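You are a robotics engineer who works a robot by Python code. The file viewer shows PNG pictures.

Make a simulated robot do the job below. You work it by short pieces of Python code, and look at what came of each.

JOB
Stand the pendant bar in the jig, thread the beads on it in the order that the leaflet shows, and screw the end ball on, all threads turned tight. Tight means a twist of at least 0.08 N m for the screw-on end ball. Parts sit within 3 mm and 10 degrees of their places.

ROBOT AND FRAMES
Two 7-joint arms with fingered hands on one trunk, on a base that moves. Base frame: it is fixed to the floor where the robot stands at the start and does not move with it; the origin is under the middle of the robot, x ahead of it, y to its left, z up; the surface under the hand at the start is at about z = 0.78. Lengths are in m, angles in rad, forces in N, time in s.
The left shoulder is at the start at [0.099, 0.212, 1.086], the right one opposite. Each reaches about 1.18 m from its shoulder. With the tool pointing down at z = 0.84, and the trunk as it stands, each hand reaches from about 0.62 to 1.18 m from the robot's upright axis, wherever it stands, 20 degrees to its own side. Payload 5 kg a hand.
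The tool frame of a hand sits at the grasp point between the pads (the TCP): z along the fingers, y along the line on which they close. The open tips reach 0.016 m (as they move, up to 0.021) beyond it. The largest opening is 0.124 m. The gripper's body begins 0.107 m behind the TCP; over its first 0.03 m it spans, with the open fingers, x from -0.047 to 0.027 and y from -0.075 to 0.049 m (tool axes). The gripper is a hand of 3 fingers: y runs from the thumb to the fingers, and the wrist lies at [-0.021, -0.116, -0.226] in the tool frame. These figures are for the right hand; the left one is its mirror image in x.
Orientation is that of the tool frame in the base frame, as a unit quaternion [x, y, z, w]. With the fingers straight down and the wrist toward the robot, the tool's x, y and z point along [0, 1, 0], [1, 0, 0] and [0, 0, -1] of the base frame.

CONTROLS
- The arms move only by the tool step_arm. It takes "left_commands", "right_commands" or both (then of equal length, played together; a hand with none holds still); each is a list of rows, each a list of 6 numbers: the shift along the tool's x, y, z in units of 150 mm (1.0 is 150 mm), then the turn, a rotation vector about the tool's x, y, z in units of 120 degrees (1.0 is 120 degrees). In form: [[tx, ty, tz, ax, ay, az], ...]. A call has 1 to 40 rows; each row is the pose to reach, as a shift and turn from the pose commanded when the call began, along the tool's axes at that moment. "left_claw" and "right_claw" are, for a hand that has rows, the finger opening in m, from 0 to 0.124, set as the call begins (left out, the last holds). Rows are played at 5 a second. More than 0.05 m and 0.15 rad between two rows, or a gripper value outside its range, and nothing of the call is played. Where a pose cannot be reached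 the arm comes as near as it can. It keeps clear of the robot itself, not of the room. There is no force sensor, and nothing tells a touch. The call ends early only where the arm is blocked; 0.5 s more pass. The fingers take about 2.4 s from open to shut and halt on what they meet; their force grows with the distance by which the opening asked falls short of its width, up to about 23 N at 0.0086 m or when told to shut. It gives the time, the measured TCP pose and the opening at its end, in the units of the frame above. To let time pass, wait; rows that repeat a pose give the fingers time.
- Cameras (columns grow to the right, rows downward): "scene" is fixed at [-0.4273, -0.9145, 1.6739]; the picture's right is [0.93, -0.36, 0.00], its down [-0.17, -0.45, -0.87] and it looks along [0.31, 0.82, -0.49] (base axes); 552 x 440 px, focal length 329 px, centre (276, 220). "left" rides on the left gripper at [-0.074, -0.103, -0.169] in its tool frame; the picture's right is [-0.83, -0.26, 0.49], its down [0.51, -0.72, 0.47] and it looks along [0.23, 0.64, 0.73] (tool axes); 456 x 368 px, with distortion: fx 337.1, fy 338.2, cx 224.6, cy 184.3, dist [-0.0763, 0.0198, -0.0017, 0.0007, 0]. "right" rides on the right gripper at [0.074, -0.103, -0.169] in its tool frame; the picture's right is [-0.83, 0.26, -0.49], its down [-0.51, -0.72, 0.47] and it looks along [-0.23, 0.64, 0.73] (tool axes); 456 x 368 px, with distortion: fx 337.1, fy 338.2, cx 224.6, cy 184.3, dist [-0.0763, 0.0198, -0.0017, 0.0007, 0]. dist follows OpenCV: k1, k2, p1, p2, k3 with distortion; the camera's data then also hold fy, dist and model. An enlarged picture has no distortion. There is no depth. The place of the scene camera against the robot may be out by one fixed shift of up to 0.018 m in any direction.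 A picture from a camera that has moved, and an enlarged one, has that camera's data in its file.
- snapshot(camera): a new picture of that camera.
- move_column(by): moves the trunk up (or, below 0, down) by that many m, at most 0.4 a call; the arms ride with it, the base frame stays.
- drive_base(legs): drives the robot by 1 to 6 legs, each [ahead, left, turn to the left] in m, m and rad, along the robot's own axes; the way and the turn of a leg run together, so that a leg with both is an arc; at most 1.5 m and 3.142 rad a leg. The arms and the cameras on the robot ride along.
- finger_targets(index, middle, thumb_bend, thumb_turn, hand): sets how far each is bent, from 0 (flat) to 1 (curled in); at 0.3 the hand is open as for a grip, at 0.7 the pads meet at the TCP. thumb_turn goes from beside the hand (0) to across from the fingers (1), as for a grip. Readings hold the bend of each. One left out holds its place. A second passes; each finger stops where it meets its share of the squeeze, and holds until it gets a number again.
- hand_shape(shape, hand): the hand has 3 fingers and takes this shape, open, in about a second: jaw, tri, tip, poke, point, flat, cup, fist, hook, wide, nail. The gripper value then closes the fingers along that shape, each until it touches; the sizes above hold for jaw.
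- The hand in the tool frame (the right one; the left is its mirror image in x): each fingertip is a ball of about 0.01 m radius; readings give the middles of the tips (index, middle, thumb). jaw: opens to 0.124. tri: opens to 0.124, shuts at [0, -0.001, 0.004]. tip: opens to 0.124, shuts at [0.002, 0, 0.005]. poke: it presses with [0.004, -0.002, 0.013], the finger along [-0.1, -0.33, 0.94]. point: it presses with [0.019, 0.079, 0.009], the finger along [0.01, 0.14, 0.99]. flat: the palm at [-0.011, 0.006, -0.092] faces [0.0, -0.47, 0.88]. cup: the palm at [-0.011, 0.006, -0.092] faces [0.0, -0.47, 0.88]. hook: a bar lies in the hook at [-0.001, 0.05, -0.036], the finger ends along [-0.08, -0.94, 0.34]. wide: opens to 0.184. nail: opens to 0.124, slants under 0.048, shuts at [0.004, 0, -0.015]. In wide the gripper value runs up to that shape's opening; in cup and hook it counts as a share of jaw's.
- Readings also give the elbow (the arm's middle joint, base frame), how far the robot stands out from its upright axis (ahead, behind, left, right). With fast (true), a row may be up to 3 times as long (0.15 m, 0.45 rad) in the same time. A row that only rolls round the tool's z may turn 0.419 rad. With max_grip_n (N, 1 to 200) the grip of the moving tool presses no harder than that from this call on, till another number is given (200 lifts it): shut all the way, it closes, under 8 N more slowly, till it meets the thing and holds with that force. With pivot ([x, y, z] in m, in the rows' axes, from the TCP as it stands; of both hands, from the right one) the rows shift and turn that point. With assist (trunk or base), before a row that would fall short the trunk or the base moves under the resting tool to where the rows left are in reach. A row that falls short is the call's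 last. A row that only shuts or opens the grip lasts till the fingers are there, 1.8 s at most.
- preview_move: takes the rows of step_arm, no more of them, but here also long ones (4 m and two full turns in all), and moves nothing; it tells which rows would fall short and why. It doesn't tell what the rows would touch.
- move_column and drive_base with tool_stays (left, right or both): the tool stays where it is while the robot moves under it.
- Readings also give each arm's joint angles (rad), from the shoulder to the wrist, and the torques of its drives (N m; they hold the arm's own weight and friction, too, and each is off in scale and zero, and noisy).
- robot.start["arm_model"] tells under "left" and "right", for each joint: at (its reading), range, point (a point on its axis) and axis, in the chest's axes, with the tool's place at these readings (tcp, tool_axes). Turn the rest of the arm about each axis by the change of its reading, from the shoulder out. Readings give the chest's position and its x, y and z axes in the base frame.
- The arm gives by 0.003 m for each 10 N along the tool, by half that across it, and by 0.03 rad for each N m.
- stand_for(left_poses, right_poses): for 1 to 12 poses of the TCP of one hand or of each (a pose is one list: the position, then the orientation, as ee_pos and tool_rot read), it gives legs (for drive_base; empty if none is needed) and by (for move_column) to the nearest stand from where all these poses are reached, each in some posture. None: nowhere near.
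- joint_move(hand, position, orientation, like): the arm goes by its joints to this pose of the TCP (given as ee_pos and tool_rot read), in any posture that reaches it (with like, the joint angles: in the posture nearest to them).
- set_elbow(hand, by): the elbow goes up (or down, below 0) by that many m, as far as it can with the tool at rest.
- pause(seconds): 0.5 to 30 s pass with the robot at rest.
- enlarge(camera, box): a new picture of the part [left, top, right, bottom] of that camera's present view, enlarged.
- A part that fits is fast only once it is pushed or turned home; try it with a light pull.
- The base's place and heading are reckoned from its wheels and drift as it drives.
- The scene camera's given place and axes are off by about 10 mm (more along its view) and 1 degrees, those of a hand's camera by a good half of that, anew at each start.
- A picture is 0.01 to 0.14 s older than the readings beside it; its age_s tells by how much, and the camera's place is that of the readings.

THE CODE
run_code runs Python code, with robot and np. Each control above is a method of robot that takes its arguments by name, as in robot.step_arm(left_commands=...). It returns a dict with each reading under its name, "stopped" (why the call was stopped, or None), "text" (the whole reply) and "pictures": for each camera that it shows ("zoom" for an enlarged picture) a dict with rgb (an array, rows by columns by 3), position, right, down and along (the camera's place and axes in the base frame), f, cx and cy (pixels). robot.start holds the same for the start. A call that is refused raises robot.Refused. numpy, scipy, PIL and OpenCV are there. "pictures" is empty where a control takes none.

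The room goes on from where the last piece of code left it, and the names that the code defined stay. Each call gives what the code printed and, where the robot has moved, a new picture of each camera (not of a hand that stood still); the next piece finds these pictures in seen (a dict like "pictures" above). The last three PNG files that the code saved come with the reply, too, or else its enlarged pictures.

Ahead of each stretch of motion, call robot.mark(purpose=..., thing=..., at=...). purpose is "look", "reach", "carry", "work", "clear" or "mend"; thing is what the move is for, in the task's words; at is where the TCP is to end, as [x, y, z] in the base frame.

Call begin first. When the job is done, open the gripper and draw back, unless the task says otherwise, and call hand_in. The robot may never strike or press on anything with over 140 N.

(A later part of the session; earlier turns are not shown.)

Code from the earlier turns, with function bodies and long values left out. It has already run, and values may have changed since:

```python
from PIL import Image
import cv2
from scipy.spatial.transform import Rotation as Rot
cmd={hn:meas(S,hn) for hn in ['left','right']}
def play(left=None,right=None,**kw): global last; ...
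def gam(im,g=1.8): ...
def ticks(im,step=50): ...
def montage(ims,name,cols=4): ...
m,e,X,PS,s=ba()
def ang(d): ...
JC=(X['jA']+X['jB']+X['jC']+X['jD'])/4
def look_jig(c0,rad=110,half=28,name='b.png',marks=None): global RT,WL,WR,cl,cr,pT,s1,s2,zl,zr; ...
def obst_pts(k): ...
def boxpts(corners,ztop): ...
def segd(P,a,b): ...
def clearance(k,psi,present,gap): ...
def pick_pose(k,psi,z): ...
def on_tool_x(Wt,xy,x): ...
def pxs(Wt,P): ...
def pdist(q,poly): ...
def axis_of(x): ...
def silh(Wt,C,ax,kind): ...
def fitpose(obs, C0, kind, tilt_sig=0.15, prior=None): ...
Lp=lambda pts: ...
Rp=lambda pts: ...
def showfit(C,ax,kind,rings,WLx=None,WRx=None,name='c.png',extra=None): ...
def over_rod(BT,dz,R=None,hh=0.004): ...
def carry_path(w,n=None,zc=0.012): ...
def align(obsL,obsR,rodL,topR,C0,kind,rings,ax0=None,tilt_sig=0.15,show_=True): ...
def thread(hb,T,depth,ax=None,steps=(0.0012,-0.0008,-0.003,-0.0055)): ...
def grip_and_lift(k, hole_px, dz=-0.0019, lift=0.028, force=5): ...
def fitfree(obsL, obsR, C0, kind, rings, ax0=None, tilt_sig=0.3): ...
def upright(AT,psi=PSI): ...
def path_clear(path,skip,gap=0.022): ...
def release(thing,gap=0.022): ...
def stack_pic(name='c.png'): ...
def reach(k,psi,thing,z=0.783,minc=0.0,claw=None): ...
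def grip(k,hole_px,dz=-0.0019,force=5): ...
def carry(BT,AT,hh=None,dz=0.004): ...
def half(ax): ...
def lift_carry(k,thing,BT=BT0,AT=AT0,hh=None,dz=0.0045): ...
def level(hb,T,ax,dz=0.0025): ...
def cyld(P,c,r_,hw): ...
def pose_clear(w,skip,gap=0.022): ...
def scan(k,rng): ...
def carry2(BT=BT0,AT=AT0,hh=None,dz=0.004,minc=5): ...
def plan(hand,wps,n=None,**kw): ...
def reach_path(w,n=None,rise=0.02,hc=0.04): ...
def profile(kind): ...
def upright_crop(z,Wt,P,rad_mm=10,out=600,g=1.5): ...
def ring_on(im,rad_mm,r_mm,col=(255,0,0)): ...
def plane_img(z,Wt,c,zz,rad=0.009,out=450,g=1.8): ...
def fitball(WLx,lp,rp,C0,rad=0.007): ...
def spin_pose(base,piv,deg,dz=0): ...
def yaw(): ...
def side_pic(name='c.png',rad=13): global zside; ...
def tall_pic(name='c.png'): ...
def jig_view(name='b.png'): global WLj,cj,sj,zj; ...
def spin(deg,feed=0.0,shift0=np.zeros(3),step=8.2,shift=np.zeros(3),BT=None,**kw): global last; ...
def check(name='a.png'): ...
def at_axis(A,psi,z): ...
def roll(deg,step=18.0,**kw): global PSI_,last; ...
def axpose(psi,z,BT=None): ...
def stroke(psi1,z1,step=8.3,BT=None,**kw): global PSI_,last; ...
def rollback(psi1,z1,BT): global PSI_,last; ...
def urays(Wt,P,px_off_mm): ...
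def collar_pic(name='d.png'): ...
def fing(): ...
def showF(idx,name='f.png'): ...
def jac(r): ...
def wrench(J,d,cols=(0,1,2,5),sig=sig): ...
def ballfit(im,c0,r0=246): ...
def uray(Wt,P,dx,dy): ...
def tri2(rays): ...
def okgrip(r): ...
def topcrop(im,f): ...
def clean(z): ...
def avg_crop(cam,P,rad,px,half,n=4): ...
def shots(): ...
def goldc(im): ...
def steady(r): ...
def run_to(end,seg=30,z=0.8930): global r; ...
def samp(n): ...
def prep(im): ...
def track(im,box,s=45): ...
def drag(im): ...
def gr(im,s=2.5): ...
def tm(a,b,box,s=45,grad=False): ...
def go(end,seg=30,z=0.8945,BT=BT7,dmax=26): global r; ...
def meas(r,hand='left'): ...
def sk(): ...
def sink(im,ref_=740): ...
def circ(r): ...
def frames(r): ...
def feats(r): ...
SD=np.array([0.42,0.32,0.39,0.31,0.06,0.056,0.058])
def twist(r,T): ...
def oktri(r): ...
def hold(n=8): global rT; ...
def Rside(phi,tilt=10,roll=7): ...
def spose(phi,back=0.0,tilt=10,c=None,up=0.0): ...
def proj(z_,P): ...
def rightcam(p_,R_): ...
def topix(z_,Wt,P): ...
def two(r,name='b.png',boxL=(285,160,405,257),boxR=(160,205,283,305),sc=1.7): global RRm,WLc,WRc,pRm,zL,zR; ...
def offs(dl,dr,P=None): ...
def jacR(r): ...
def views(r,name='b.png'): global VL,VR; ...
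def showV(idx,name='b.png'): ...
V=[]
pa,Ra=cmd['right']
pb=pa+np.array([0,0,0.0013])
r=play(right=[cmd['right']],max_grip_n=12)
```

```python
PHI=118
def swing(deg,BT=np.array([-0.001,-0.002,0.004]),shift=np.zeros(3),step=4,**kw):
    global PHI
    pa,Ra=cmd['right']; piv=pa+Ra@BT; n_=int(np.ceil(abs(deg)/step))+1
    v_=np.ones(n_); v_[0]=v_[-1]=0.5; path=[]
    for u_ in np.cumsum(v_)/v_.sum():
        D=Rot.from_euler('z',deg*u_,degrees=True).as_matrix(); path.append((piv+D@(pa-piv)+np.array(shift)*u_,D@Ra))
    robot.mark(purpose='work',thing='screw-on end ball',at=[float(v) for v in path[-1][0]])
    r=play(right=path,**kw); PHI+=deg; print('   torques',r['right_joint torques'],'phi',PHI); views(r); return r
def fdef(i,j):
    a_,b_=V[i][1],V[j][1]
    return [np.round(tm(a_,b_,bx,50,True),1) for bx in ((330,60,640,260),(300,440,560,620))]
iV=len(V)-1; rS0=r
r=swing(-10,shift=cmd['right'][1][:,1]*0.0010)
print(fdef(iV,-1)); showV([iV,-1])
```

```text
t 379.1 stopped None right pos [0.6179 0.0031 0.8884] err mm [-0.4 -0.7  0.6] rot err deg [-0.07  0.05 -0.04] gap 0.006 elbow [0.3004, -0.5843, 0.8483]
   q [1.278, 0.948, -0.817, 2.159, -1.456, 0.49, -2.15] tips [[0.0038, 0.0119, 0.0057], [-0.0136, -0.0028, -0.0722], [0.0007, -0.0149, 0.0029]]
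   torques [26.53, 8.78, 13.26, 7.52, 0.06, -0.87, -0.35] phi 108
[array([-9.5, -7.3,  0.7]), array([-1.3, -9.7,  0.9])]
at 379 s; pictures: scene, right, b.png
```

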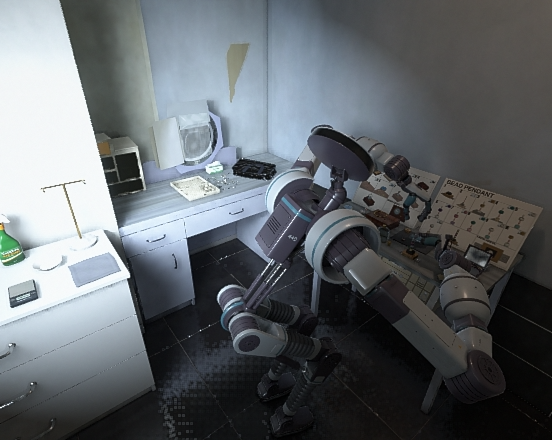

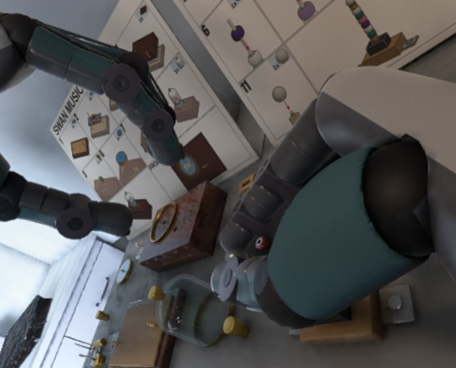

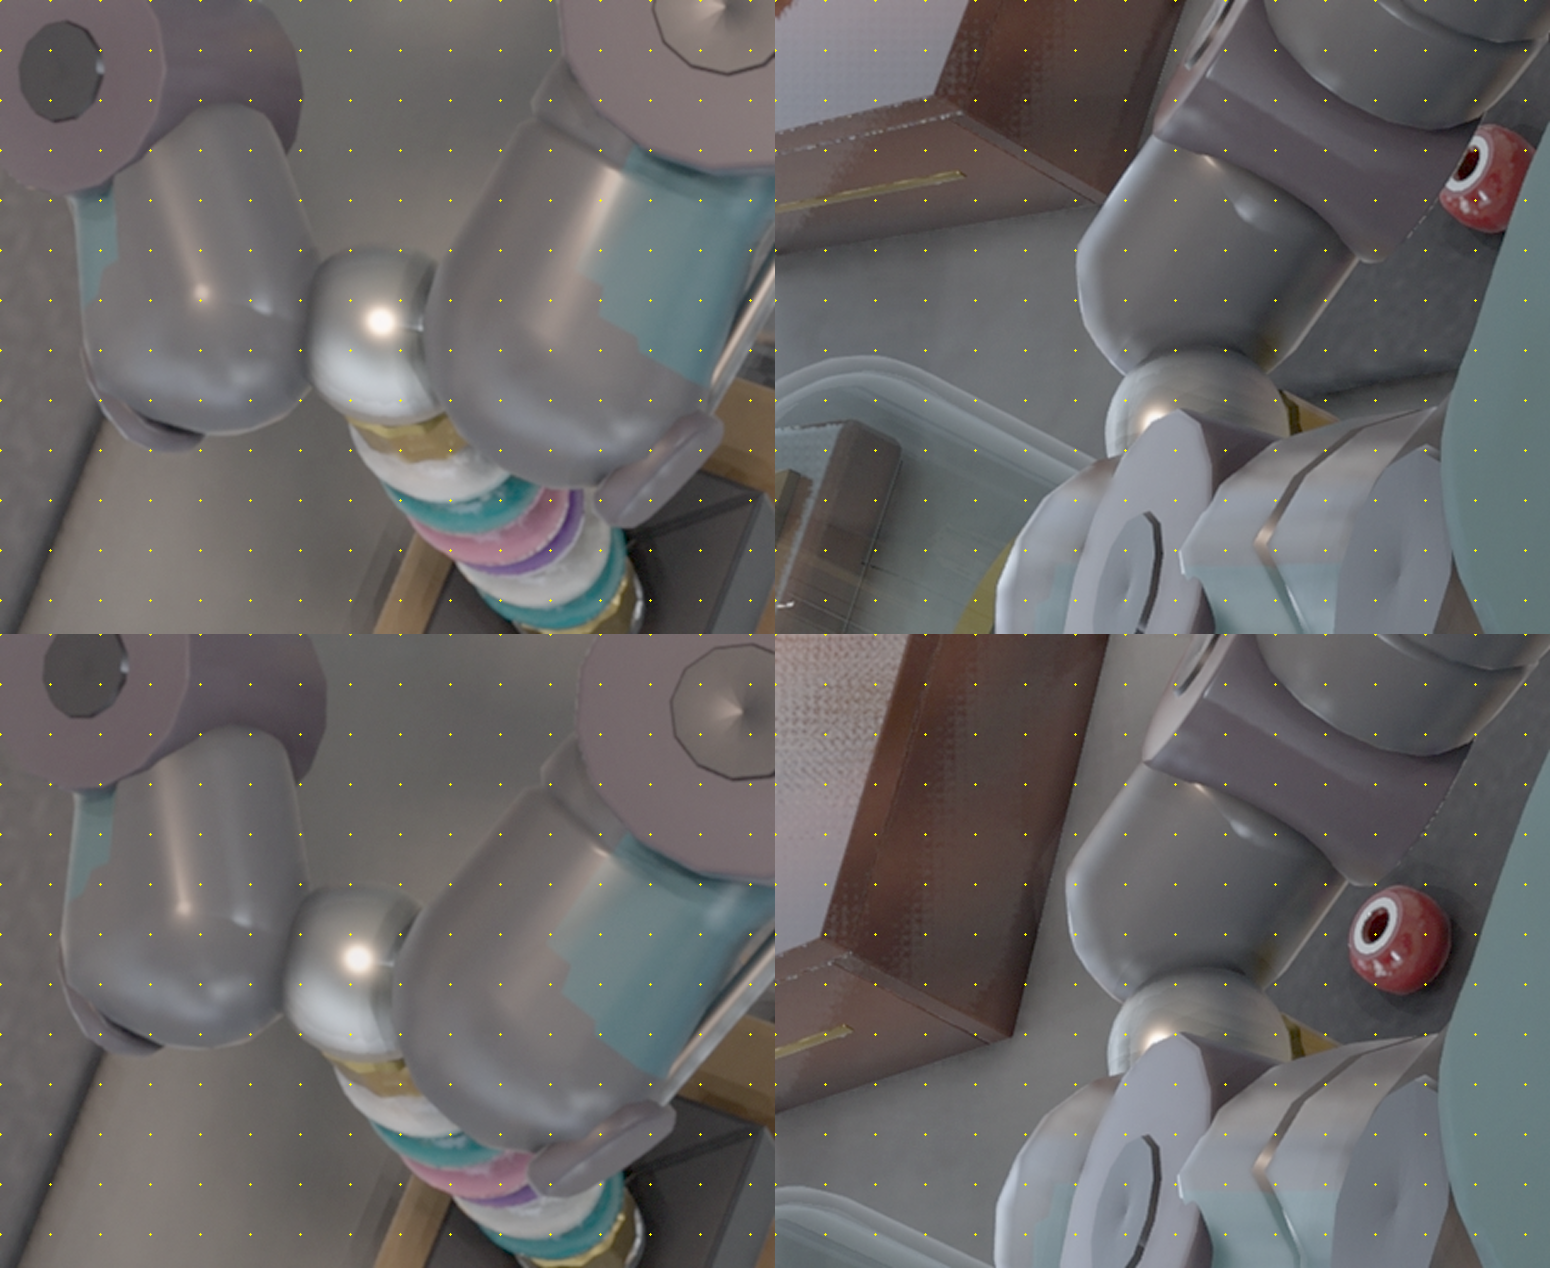

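```python
r=swing(-10,BT=np.array([-0.001,-0.0014,0.004]))
print(fdef(iV,-1)); showV([-2,-1])
```

```text
t 380.3 stopped None right pos [0.6175 0.002  0.8888] err mm [-0.2 -1.4  1. ] rot err deg [ 0.15 -0.28  0.12] gap 0.0042 elbow [0.2807, -0.5919, 0.8446]
   q [1.236, 0.979, -0.822, 2.26, -1.983, 0.408, -1.63] tips [[0.0037, 0.0118, 0.0058], [-0.0136, -0.0028, -0.0722], [-0.0001, -0.0148, 0.0027]]
   torques [22.55, 8.87, 11.57, 7.68, -0.54, -0.8, -0.47] phi 98
[array([0.1, 0.4, 0.7]), array([  2.5, -18.2,   0.9])]
at 380 s; pictures: scene, right, b.png
```

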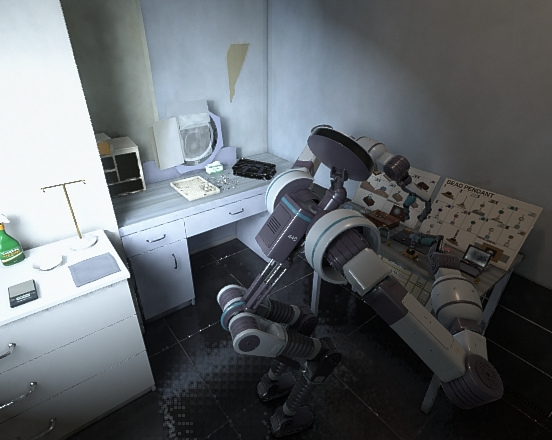

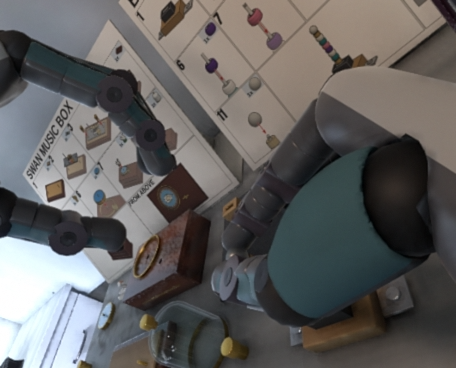

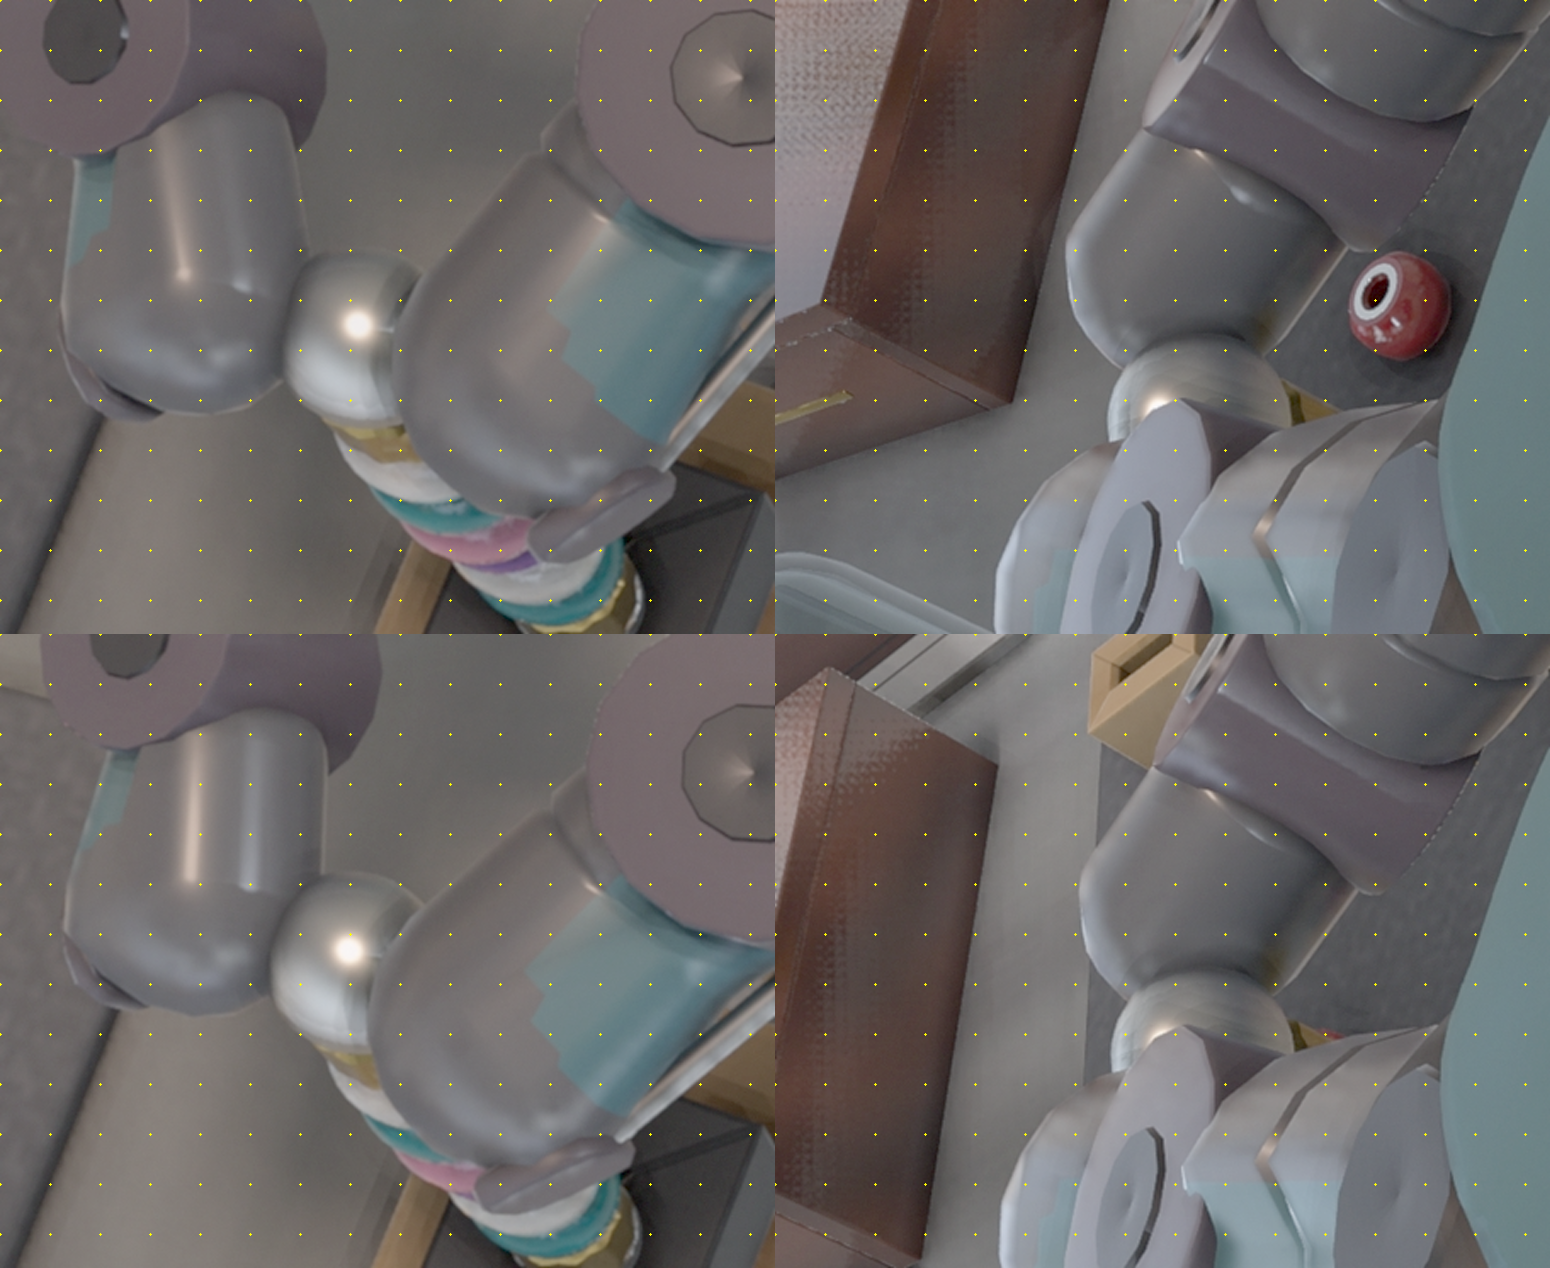

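```python
r=swing(-12,BT=np.array([-0.001,-0.0012,0.0038]))
print(fdef(iV,-1)); showV([-2,-1])
```

```text
t 381.4 stopped None right pos [0.616  0.0026 0.8881] err mm [-1.  -0.5  0.3] rot err deg [-0.12 -0.18  0.26] gap 0.0044 elbow [0.2489, -0.5604, 0.7784]
   q [1.021, 0.86, -0.616, 2.377, -2.478, 0.618, -1.255] tips [[0.0035, 0.0127, 0.0057], [-0.0136, -0.0028, -0.0722], [0.0004, -0.0137, 0.0024]]
   torques [20.07, 9.76, 9.01, 8.48, -0.87, -0.65, -0.48] phi 86
[array([-0. , -1.7,  0.6]), array([  6.8, -23.9,   0.9])]
at 381 s; pictures: scene, right, b.png
```

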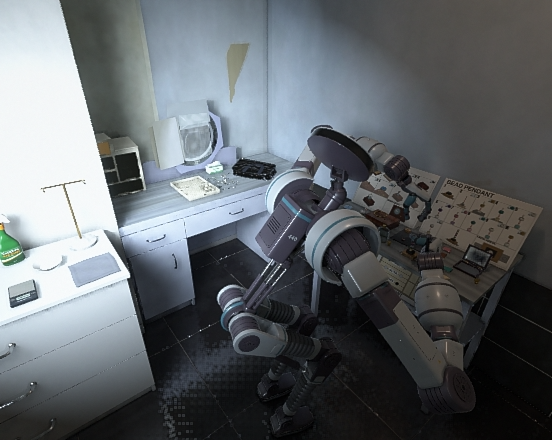

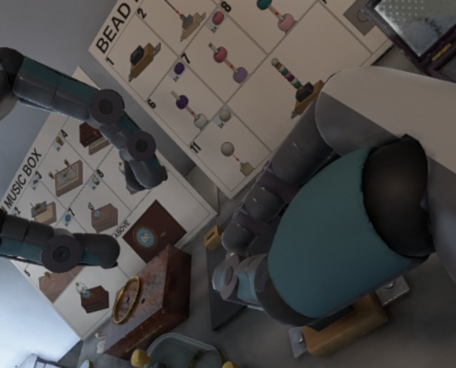

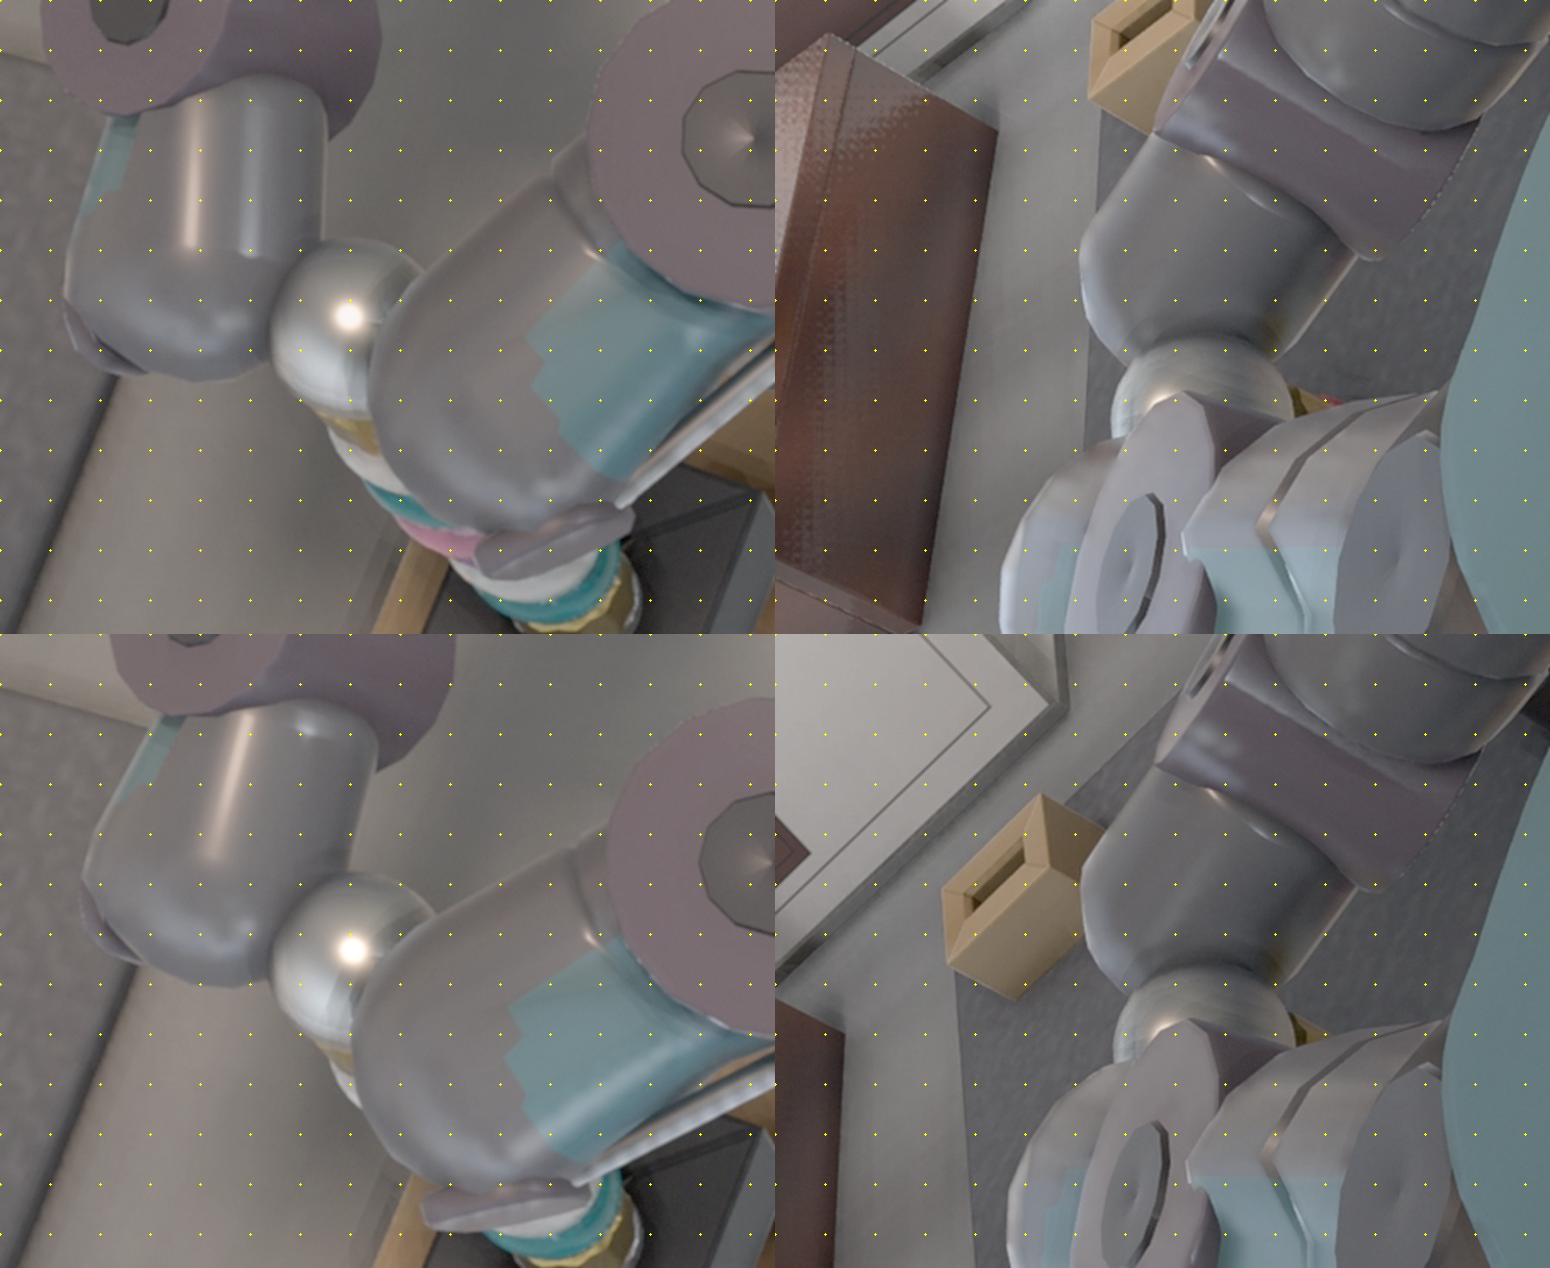

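```python
ims=[]
for i in range(len(V)):
    im_=cv2.resize(V[i][0][440:634,420:700],None,fx=1.75,fy=1.75,interpolation=cv2.INTER_CUBIC); cv2.putText(im_,str(i),(5,25),0,0.9,(255,255,0),2); ims.append(im_)
while len(ims)%4: ims.append(np.zeros_like(ims[0]))
montage(ims,'e.png',4)
def foot():
    z_=robot.enlarge(camera='left',box=[316,252,388,311])['pictures']['zoom']
    return cv2.resize(gam(z_['rgb'],2.0),None,fx=2,fy=2,interpolation=cv2.INTER_CUBIC)
FT=[foot()]
zS=robot.enlarge(camera='scene',box=[403,238,423,254])['pictures']['zoom']; FS=[upright_crop(zS,PS['S'],JC+[0,0,0.012],22,746,1.7)]
Image.fromarray(np.hstack([FT[0],FS[0]])).save('g.png'); print(iV,len(V))
```

```text
7 11
at 381 s; pictures: e.png, g.png
```

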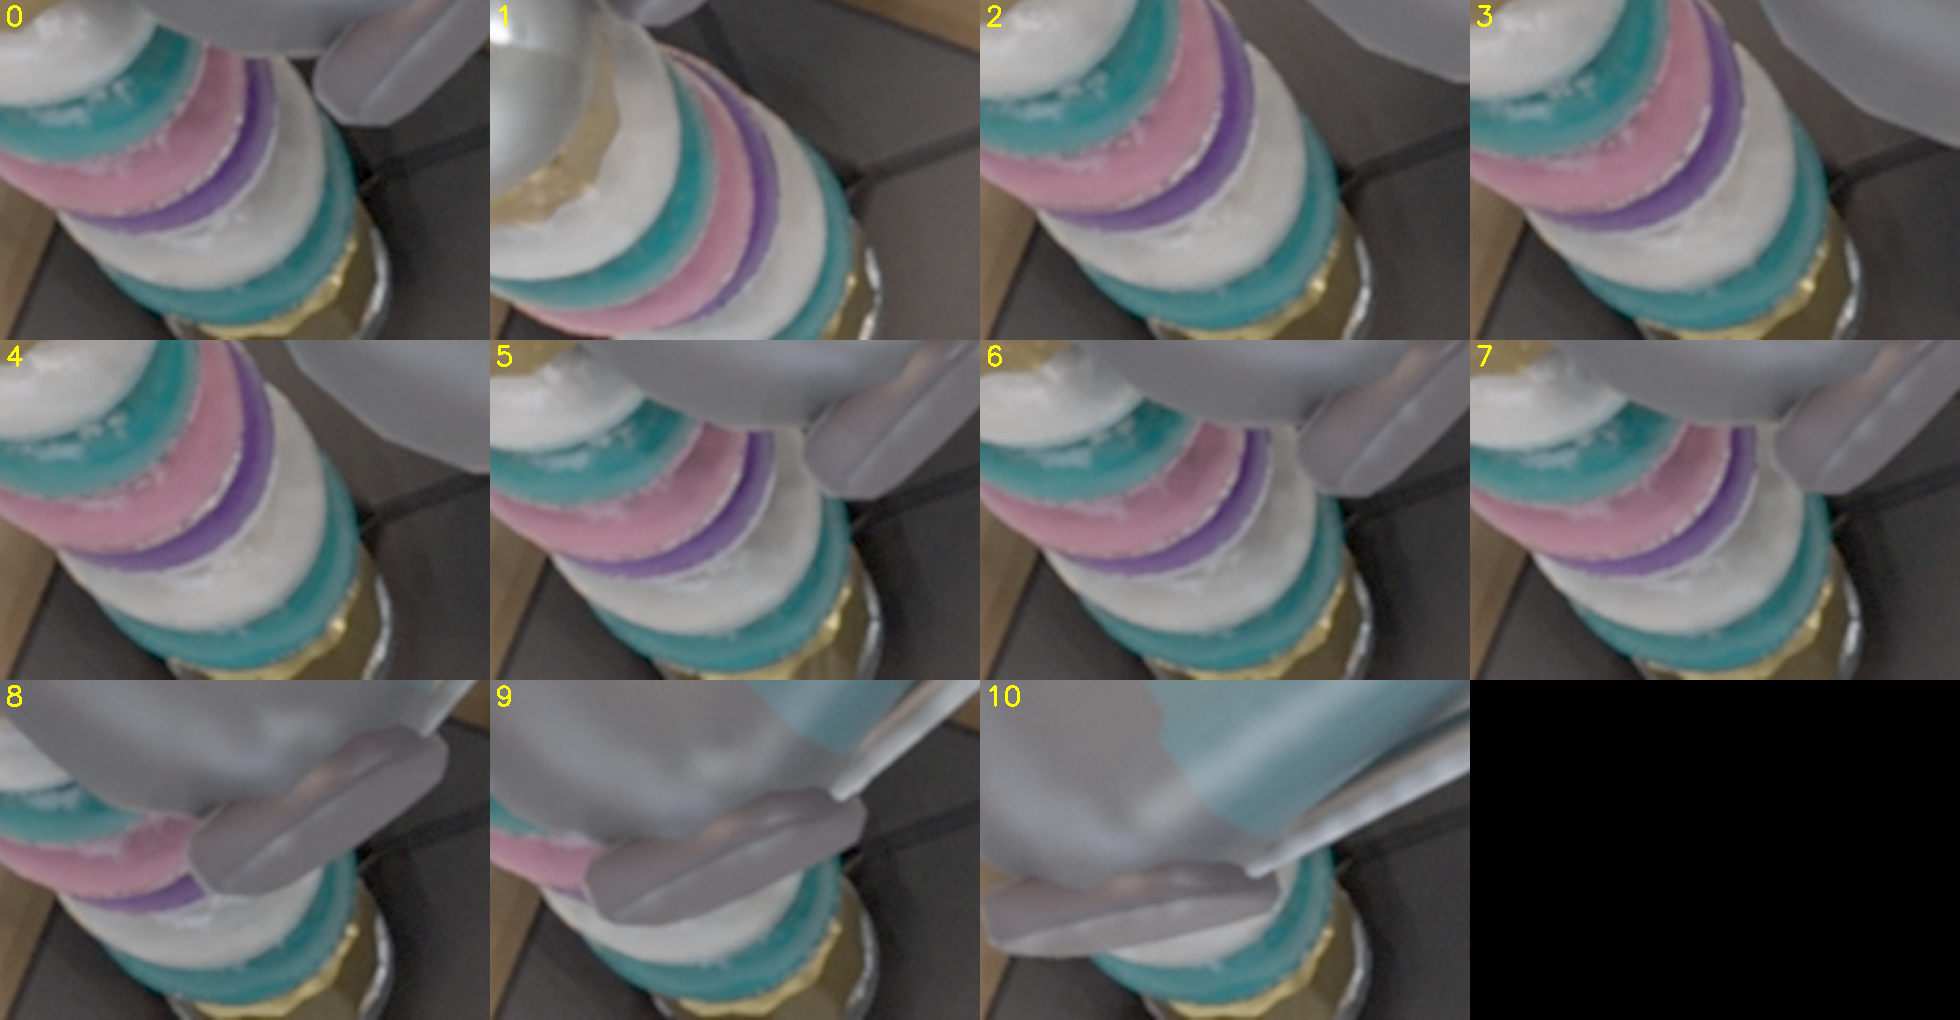

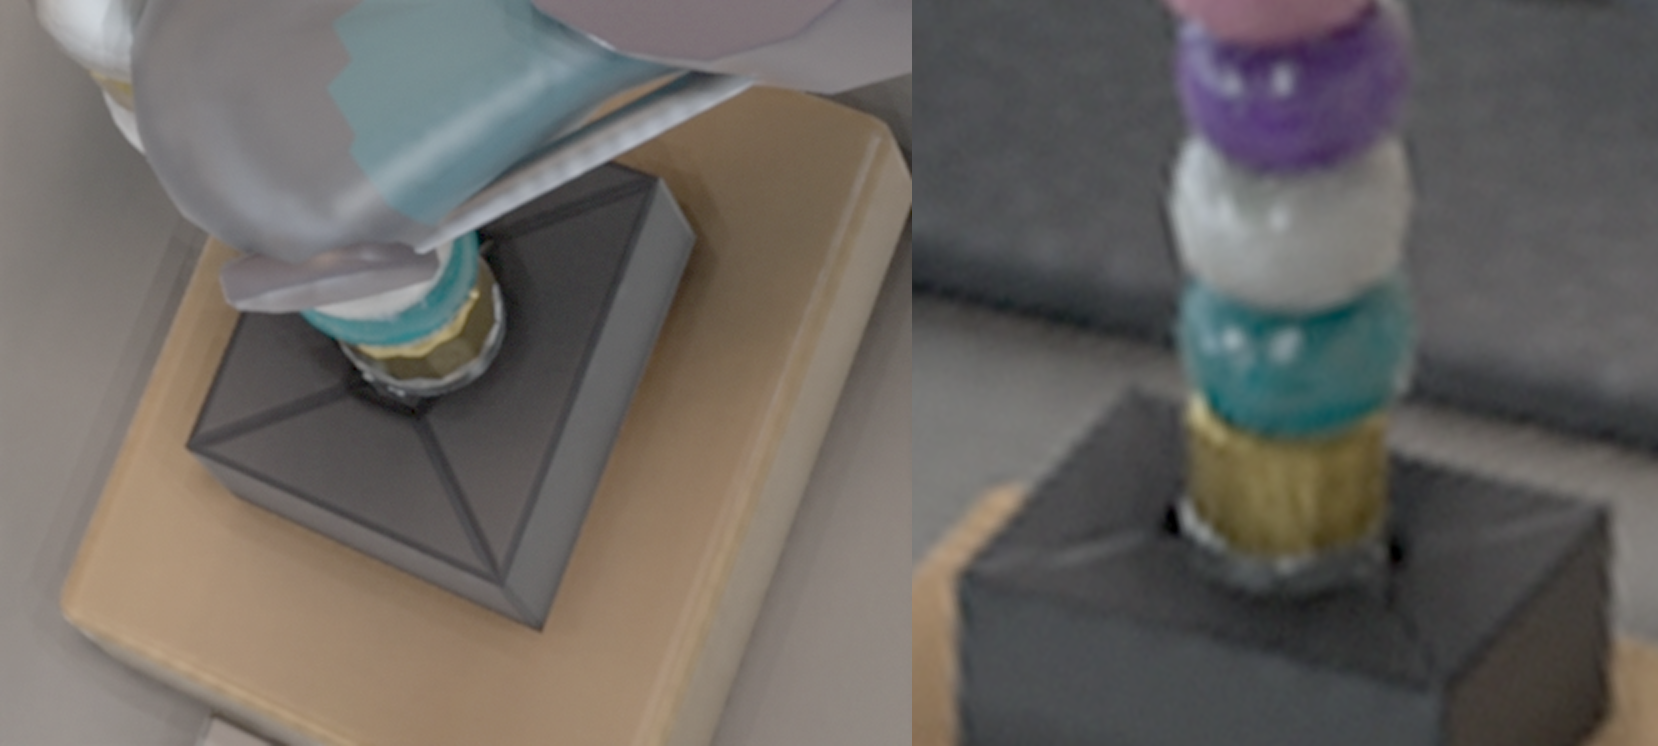

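```python
ims=[]
for i in (4,7,8,9,10):
    g_=V[i][0][545:634,520:660].astype(np.float32); g_=np.clip((g_-50)*1.7,0,255).astype(np.uint8)
    im_=ticks(cv2.resize(g_,None,fx=5,fy=5,interpolation=cv2.INTER_CUBIC)); cv2.putText(im_,str(i),(5,25),0,0.9,(255,0,0),2); ims.append(im_)
ims.append(np.zeros_like(ims[0])); montage(ims,'e.png',2)
```

```text
at 381 s; pictures: e.png
```

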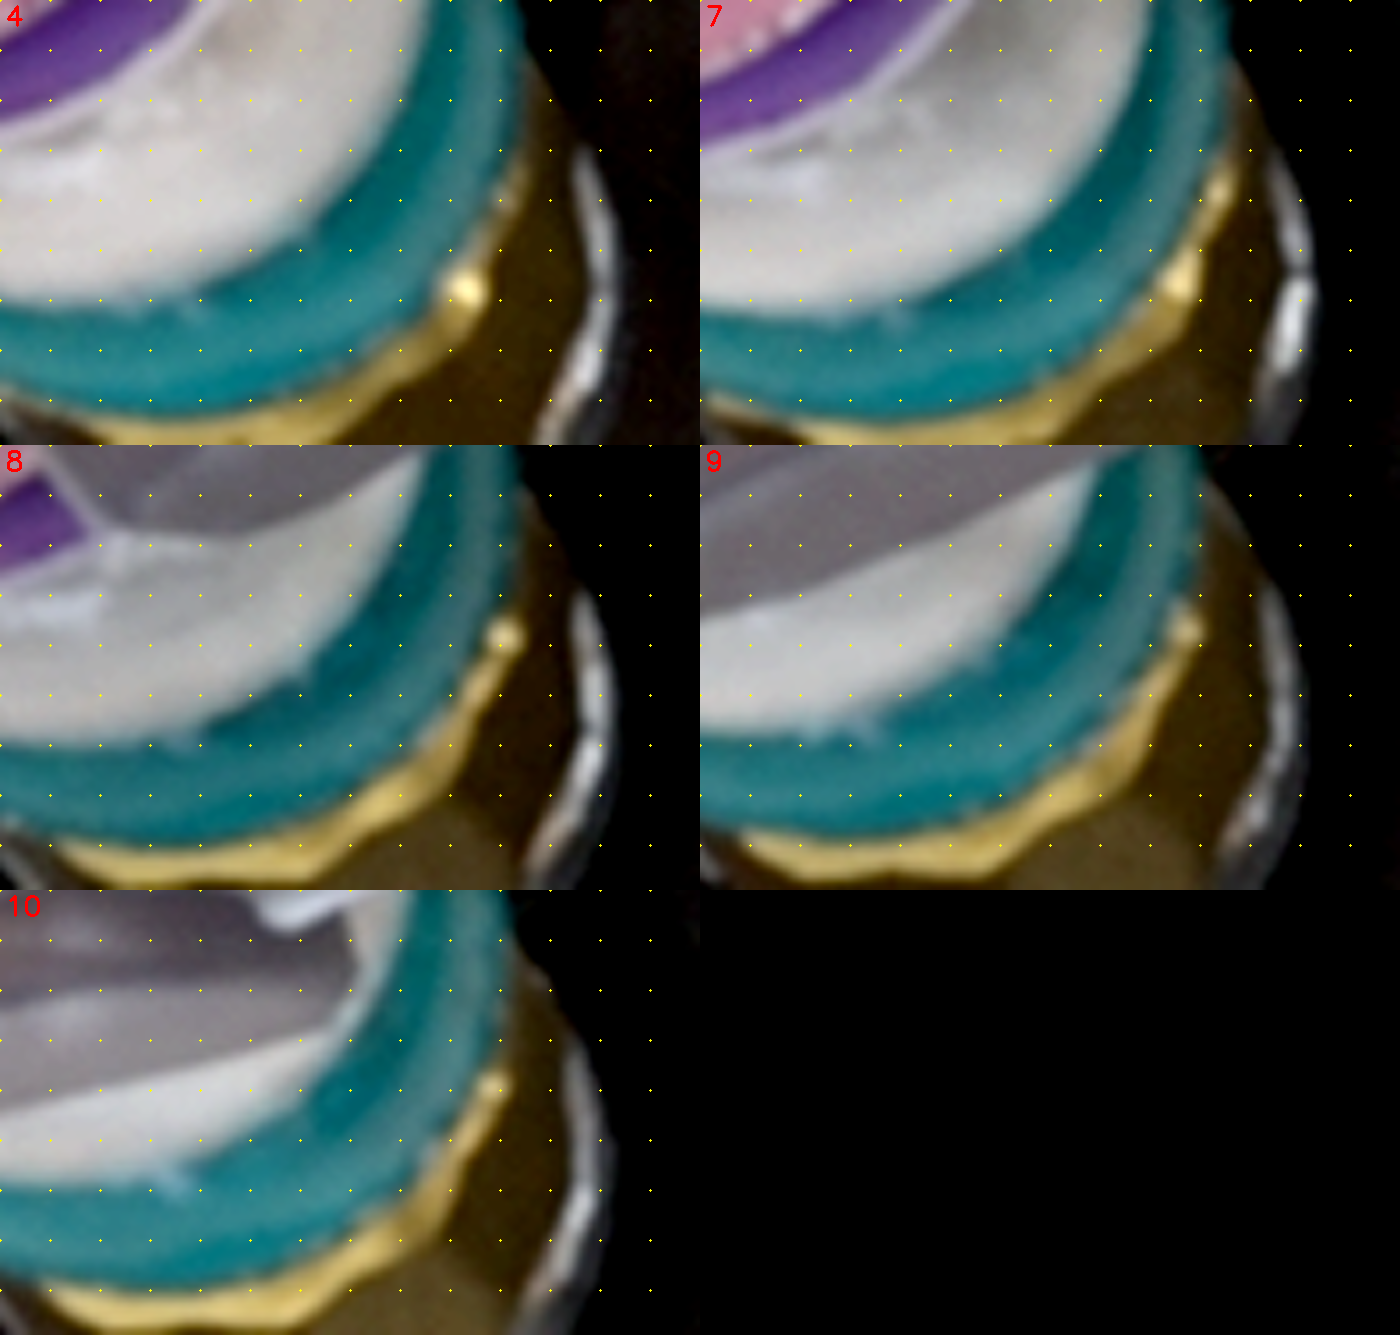

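```python
r=swing(-14,BT=np.array([-0.001,-0.0008,0.0036])); FT.append(foot())
print(fdef(iV,-1)); showV([-2,-1])
def corners(idx,name='e.png'):
    ims=[]
    for i in idx:
        g_=V[i][0][545:634,520:660].astype(np.float32); g_=np.clip((g_-50)*1.7,0,255).astype(np.uint8)
        im_=ticks(cv2.resize(g_,None,fx=5,fy=5,interpolation=cv2.INTER_CUBIC)); cv2.putText(im_,str(i),(5,25),0,0.9,(255,0,0),2); ims.append(im_)
    if len(ims)%2: ims.append(np.zeros_like(ims[0]))
    montage(ims,name,2)
def footcmp(idx,name='g.png'):
    ims=[]
    for i in idx:
        g_=FT[i][250:420,325:525].astype(np.float32); g_=np.clip((g_-50)*1.6,0,255).astype(np.uint8)
        im_=ticks(cv2.resize(g_,None,fx=4,fy=4,interpolation=cv2.INTER_CUBIC)); cv2.putText(im_,str(i),(5,25),0,0.9,(255,0,0),2); ims.append(im_)
    if len(ims)%2: ims.append(np.zeros_like(ims[0]))
    montage(ims,name,2)
footcmp([0,1])
```

```text
t 382.7 stopped None right pos [0.616  0.0019 0.8885] err mm [-0.1 -1.1  0.7] rot err deg [ 0.03 -0.18  0.21] gap 0.0054 elbow [0.2093, -0.4801, 0.6913]
   q [0.84, 0.63, -0.483, 2.478, -2.831, 0.897, -1.157] tips [[0.0035, 0.0127, 0.0057], [-0.0136, -0.0028, -0.0722], [0.0004, -0.0137, 0.0024]]
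   torques [18.03, 7.87, 6.24, 9.73, -1.09, -0.3, -0.38] phi 72
[array([-2.8, -2.7,  0.4]), array([  7.3, -17.4,   0.8])]
at 383 s; pictures: scene, right, b.png, g.png
```

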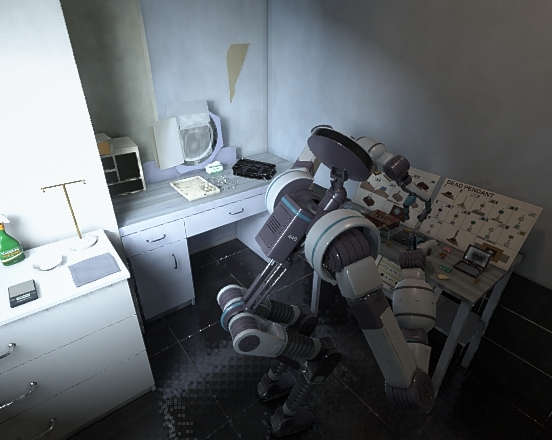

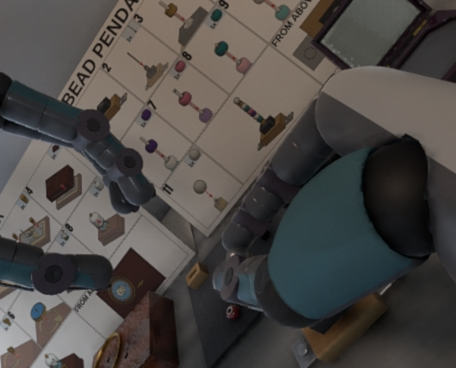

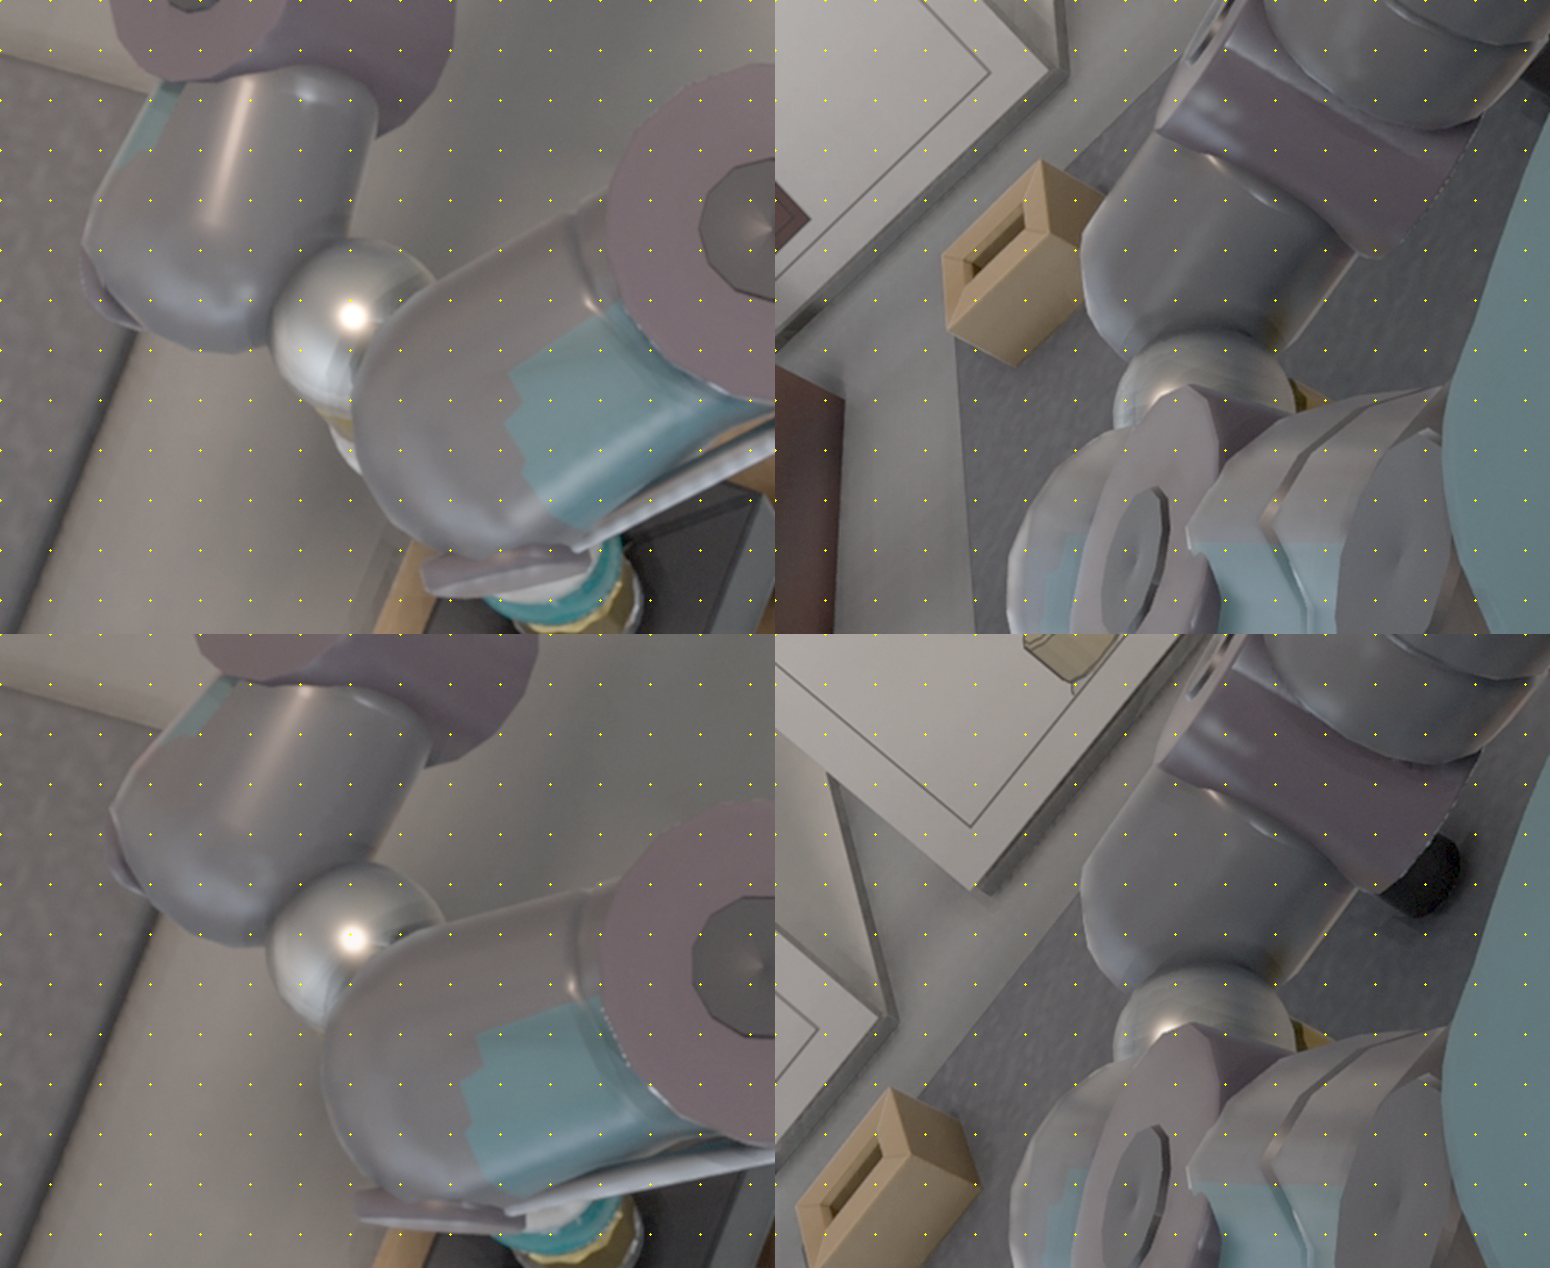

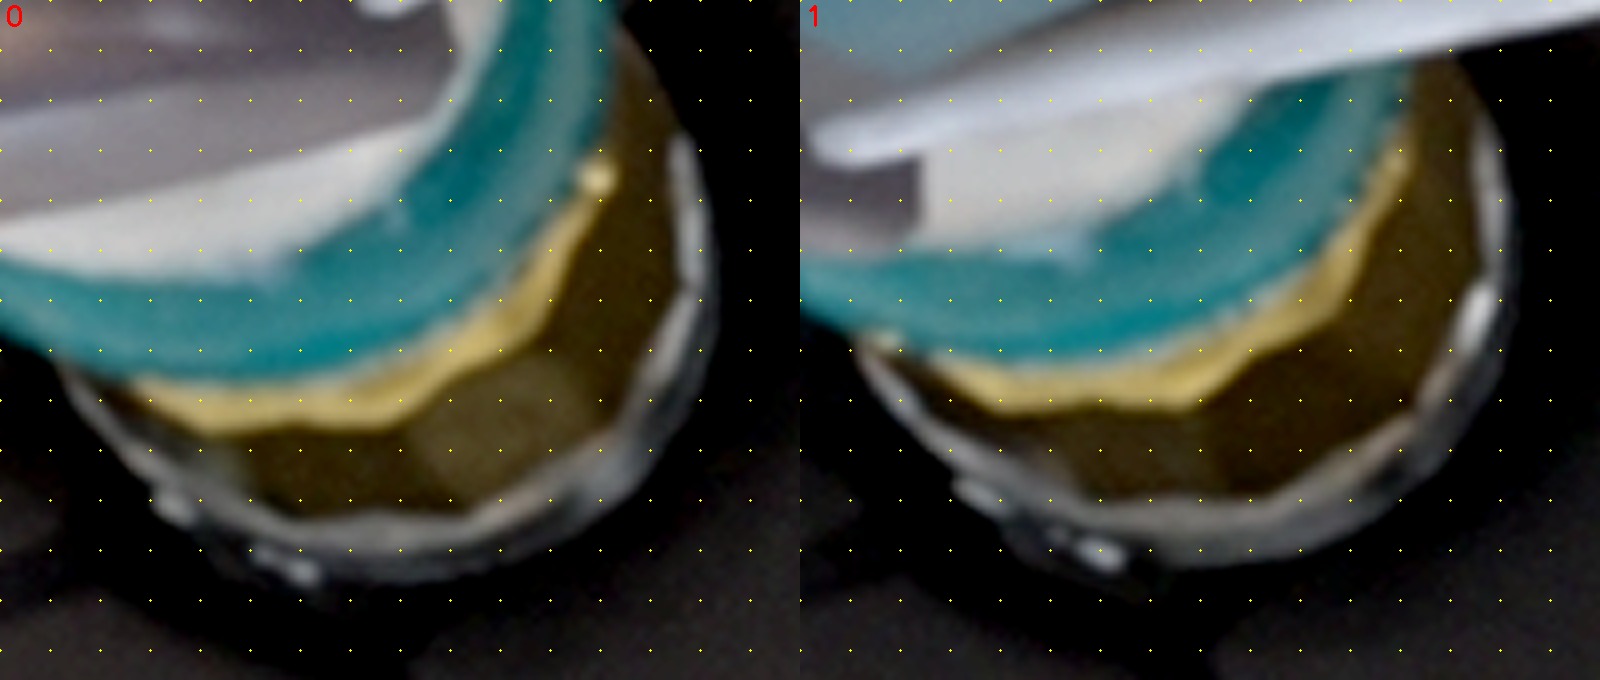

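```python
JR=jacR(r); print(JR)
def sampR(n):
    T=[]
    for _ in range(n):
        x_=robot.pause(seconds=0.5); T.append(x_['right_joint torques'])
    return np.array(T),x_
TRL,rRL=sampR(12); views(rRL); FT.append(foot()); print('after hold',fdef(iV,-1),rRL['right_fingertips'])
robot.mark(purpose='clear',thing='screw-on end ball',at=[float(v) for v in cmd['right'][0]])
r=play(right=[cmd['right']],right_claw=0.030,max_grip_n=4)
TRU,rRU=sampR(12); views(rRU); FT.append(foot())
dT=TRL.mean(0)-TRU.mean(0); print(dT); print(wrench(JR,dT,sig=SD*np.sqrt(2/12)))
showV([-2,-1]); footcmp([0,1,2,3]); corners([4,7,10,len(V)-1])
```

```text
[[ 0.1842  0.0001  0.5152  0.     -1.      0.0001]
 [ 0.0429 -0.2819 -0.2138 -0.9805 -0.     -0.1966]
 [ 0.2814 -0.3788  0.3382  0.1589 -0.5892 -0.7922]
 [-0.4351  0.1749  0.4622  0.3528 -0.7155  0.6029]
 [-0.125   0.1164 -0.0452  0.4429  0.6953  0.566 ]
 [ 0.0509 -0.0913 -0.2339 -0.5878  0.7019 -0.4022]
 [ 0.0205 -0.0124  0.0462  0.8054  0.5545 -0.2092]]
after hold [array([-2.1, -0. ,  0.4]), array([ 0.7, -5.3,  0.9])] [[0.0031, 0.0122, 0.006], [-0.0136, -0.0028, -0.0722], [-0.0004, -0.0144, 0.0029]]
t 390.5 stopped None right pos [0.6153 0.0009 0.8886] err mm [-0.8 -2.1  0.8] rot err deg [ 0.03 -0.2   0.12] gap 0.0317 elbow [0.2088, -0.4779, 0.6919]
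   q [0.84, 0.627, -0.482, 2.48, -2.834, 0.902, -1.157] tips [[0.0009, 0.0247, 0.0051], [-0.012, -0.0041, -0.0578], [-0.0002, -0.0258, 0.0029]]
[-1.0483  0.5583 -0.5533 -1.4775  0.0283  0.6075 -0.0842]
(array([ 0.7984,  0.0185, -2.4319,  0.009 ]), array([0.3407, 0.417 , 0.0972, 0.0931]), array([ 0.3346,  0.0844,  0.3681, -0.1174,  0.4482,  0.1506,  0.5876]))
at 397 s; pictures: scene, right, b.png, g.png, e.png
```

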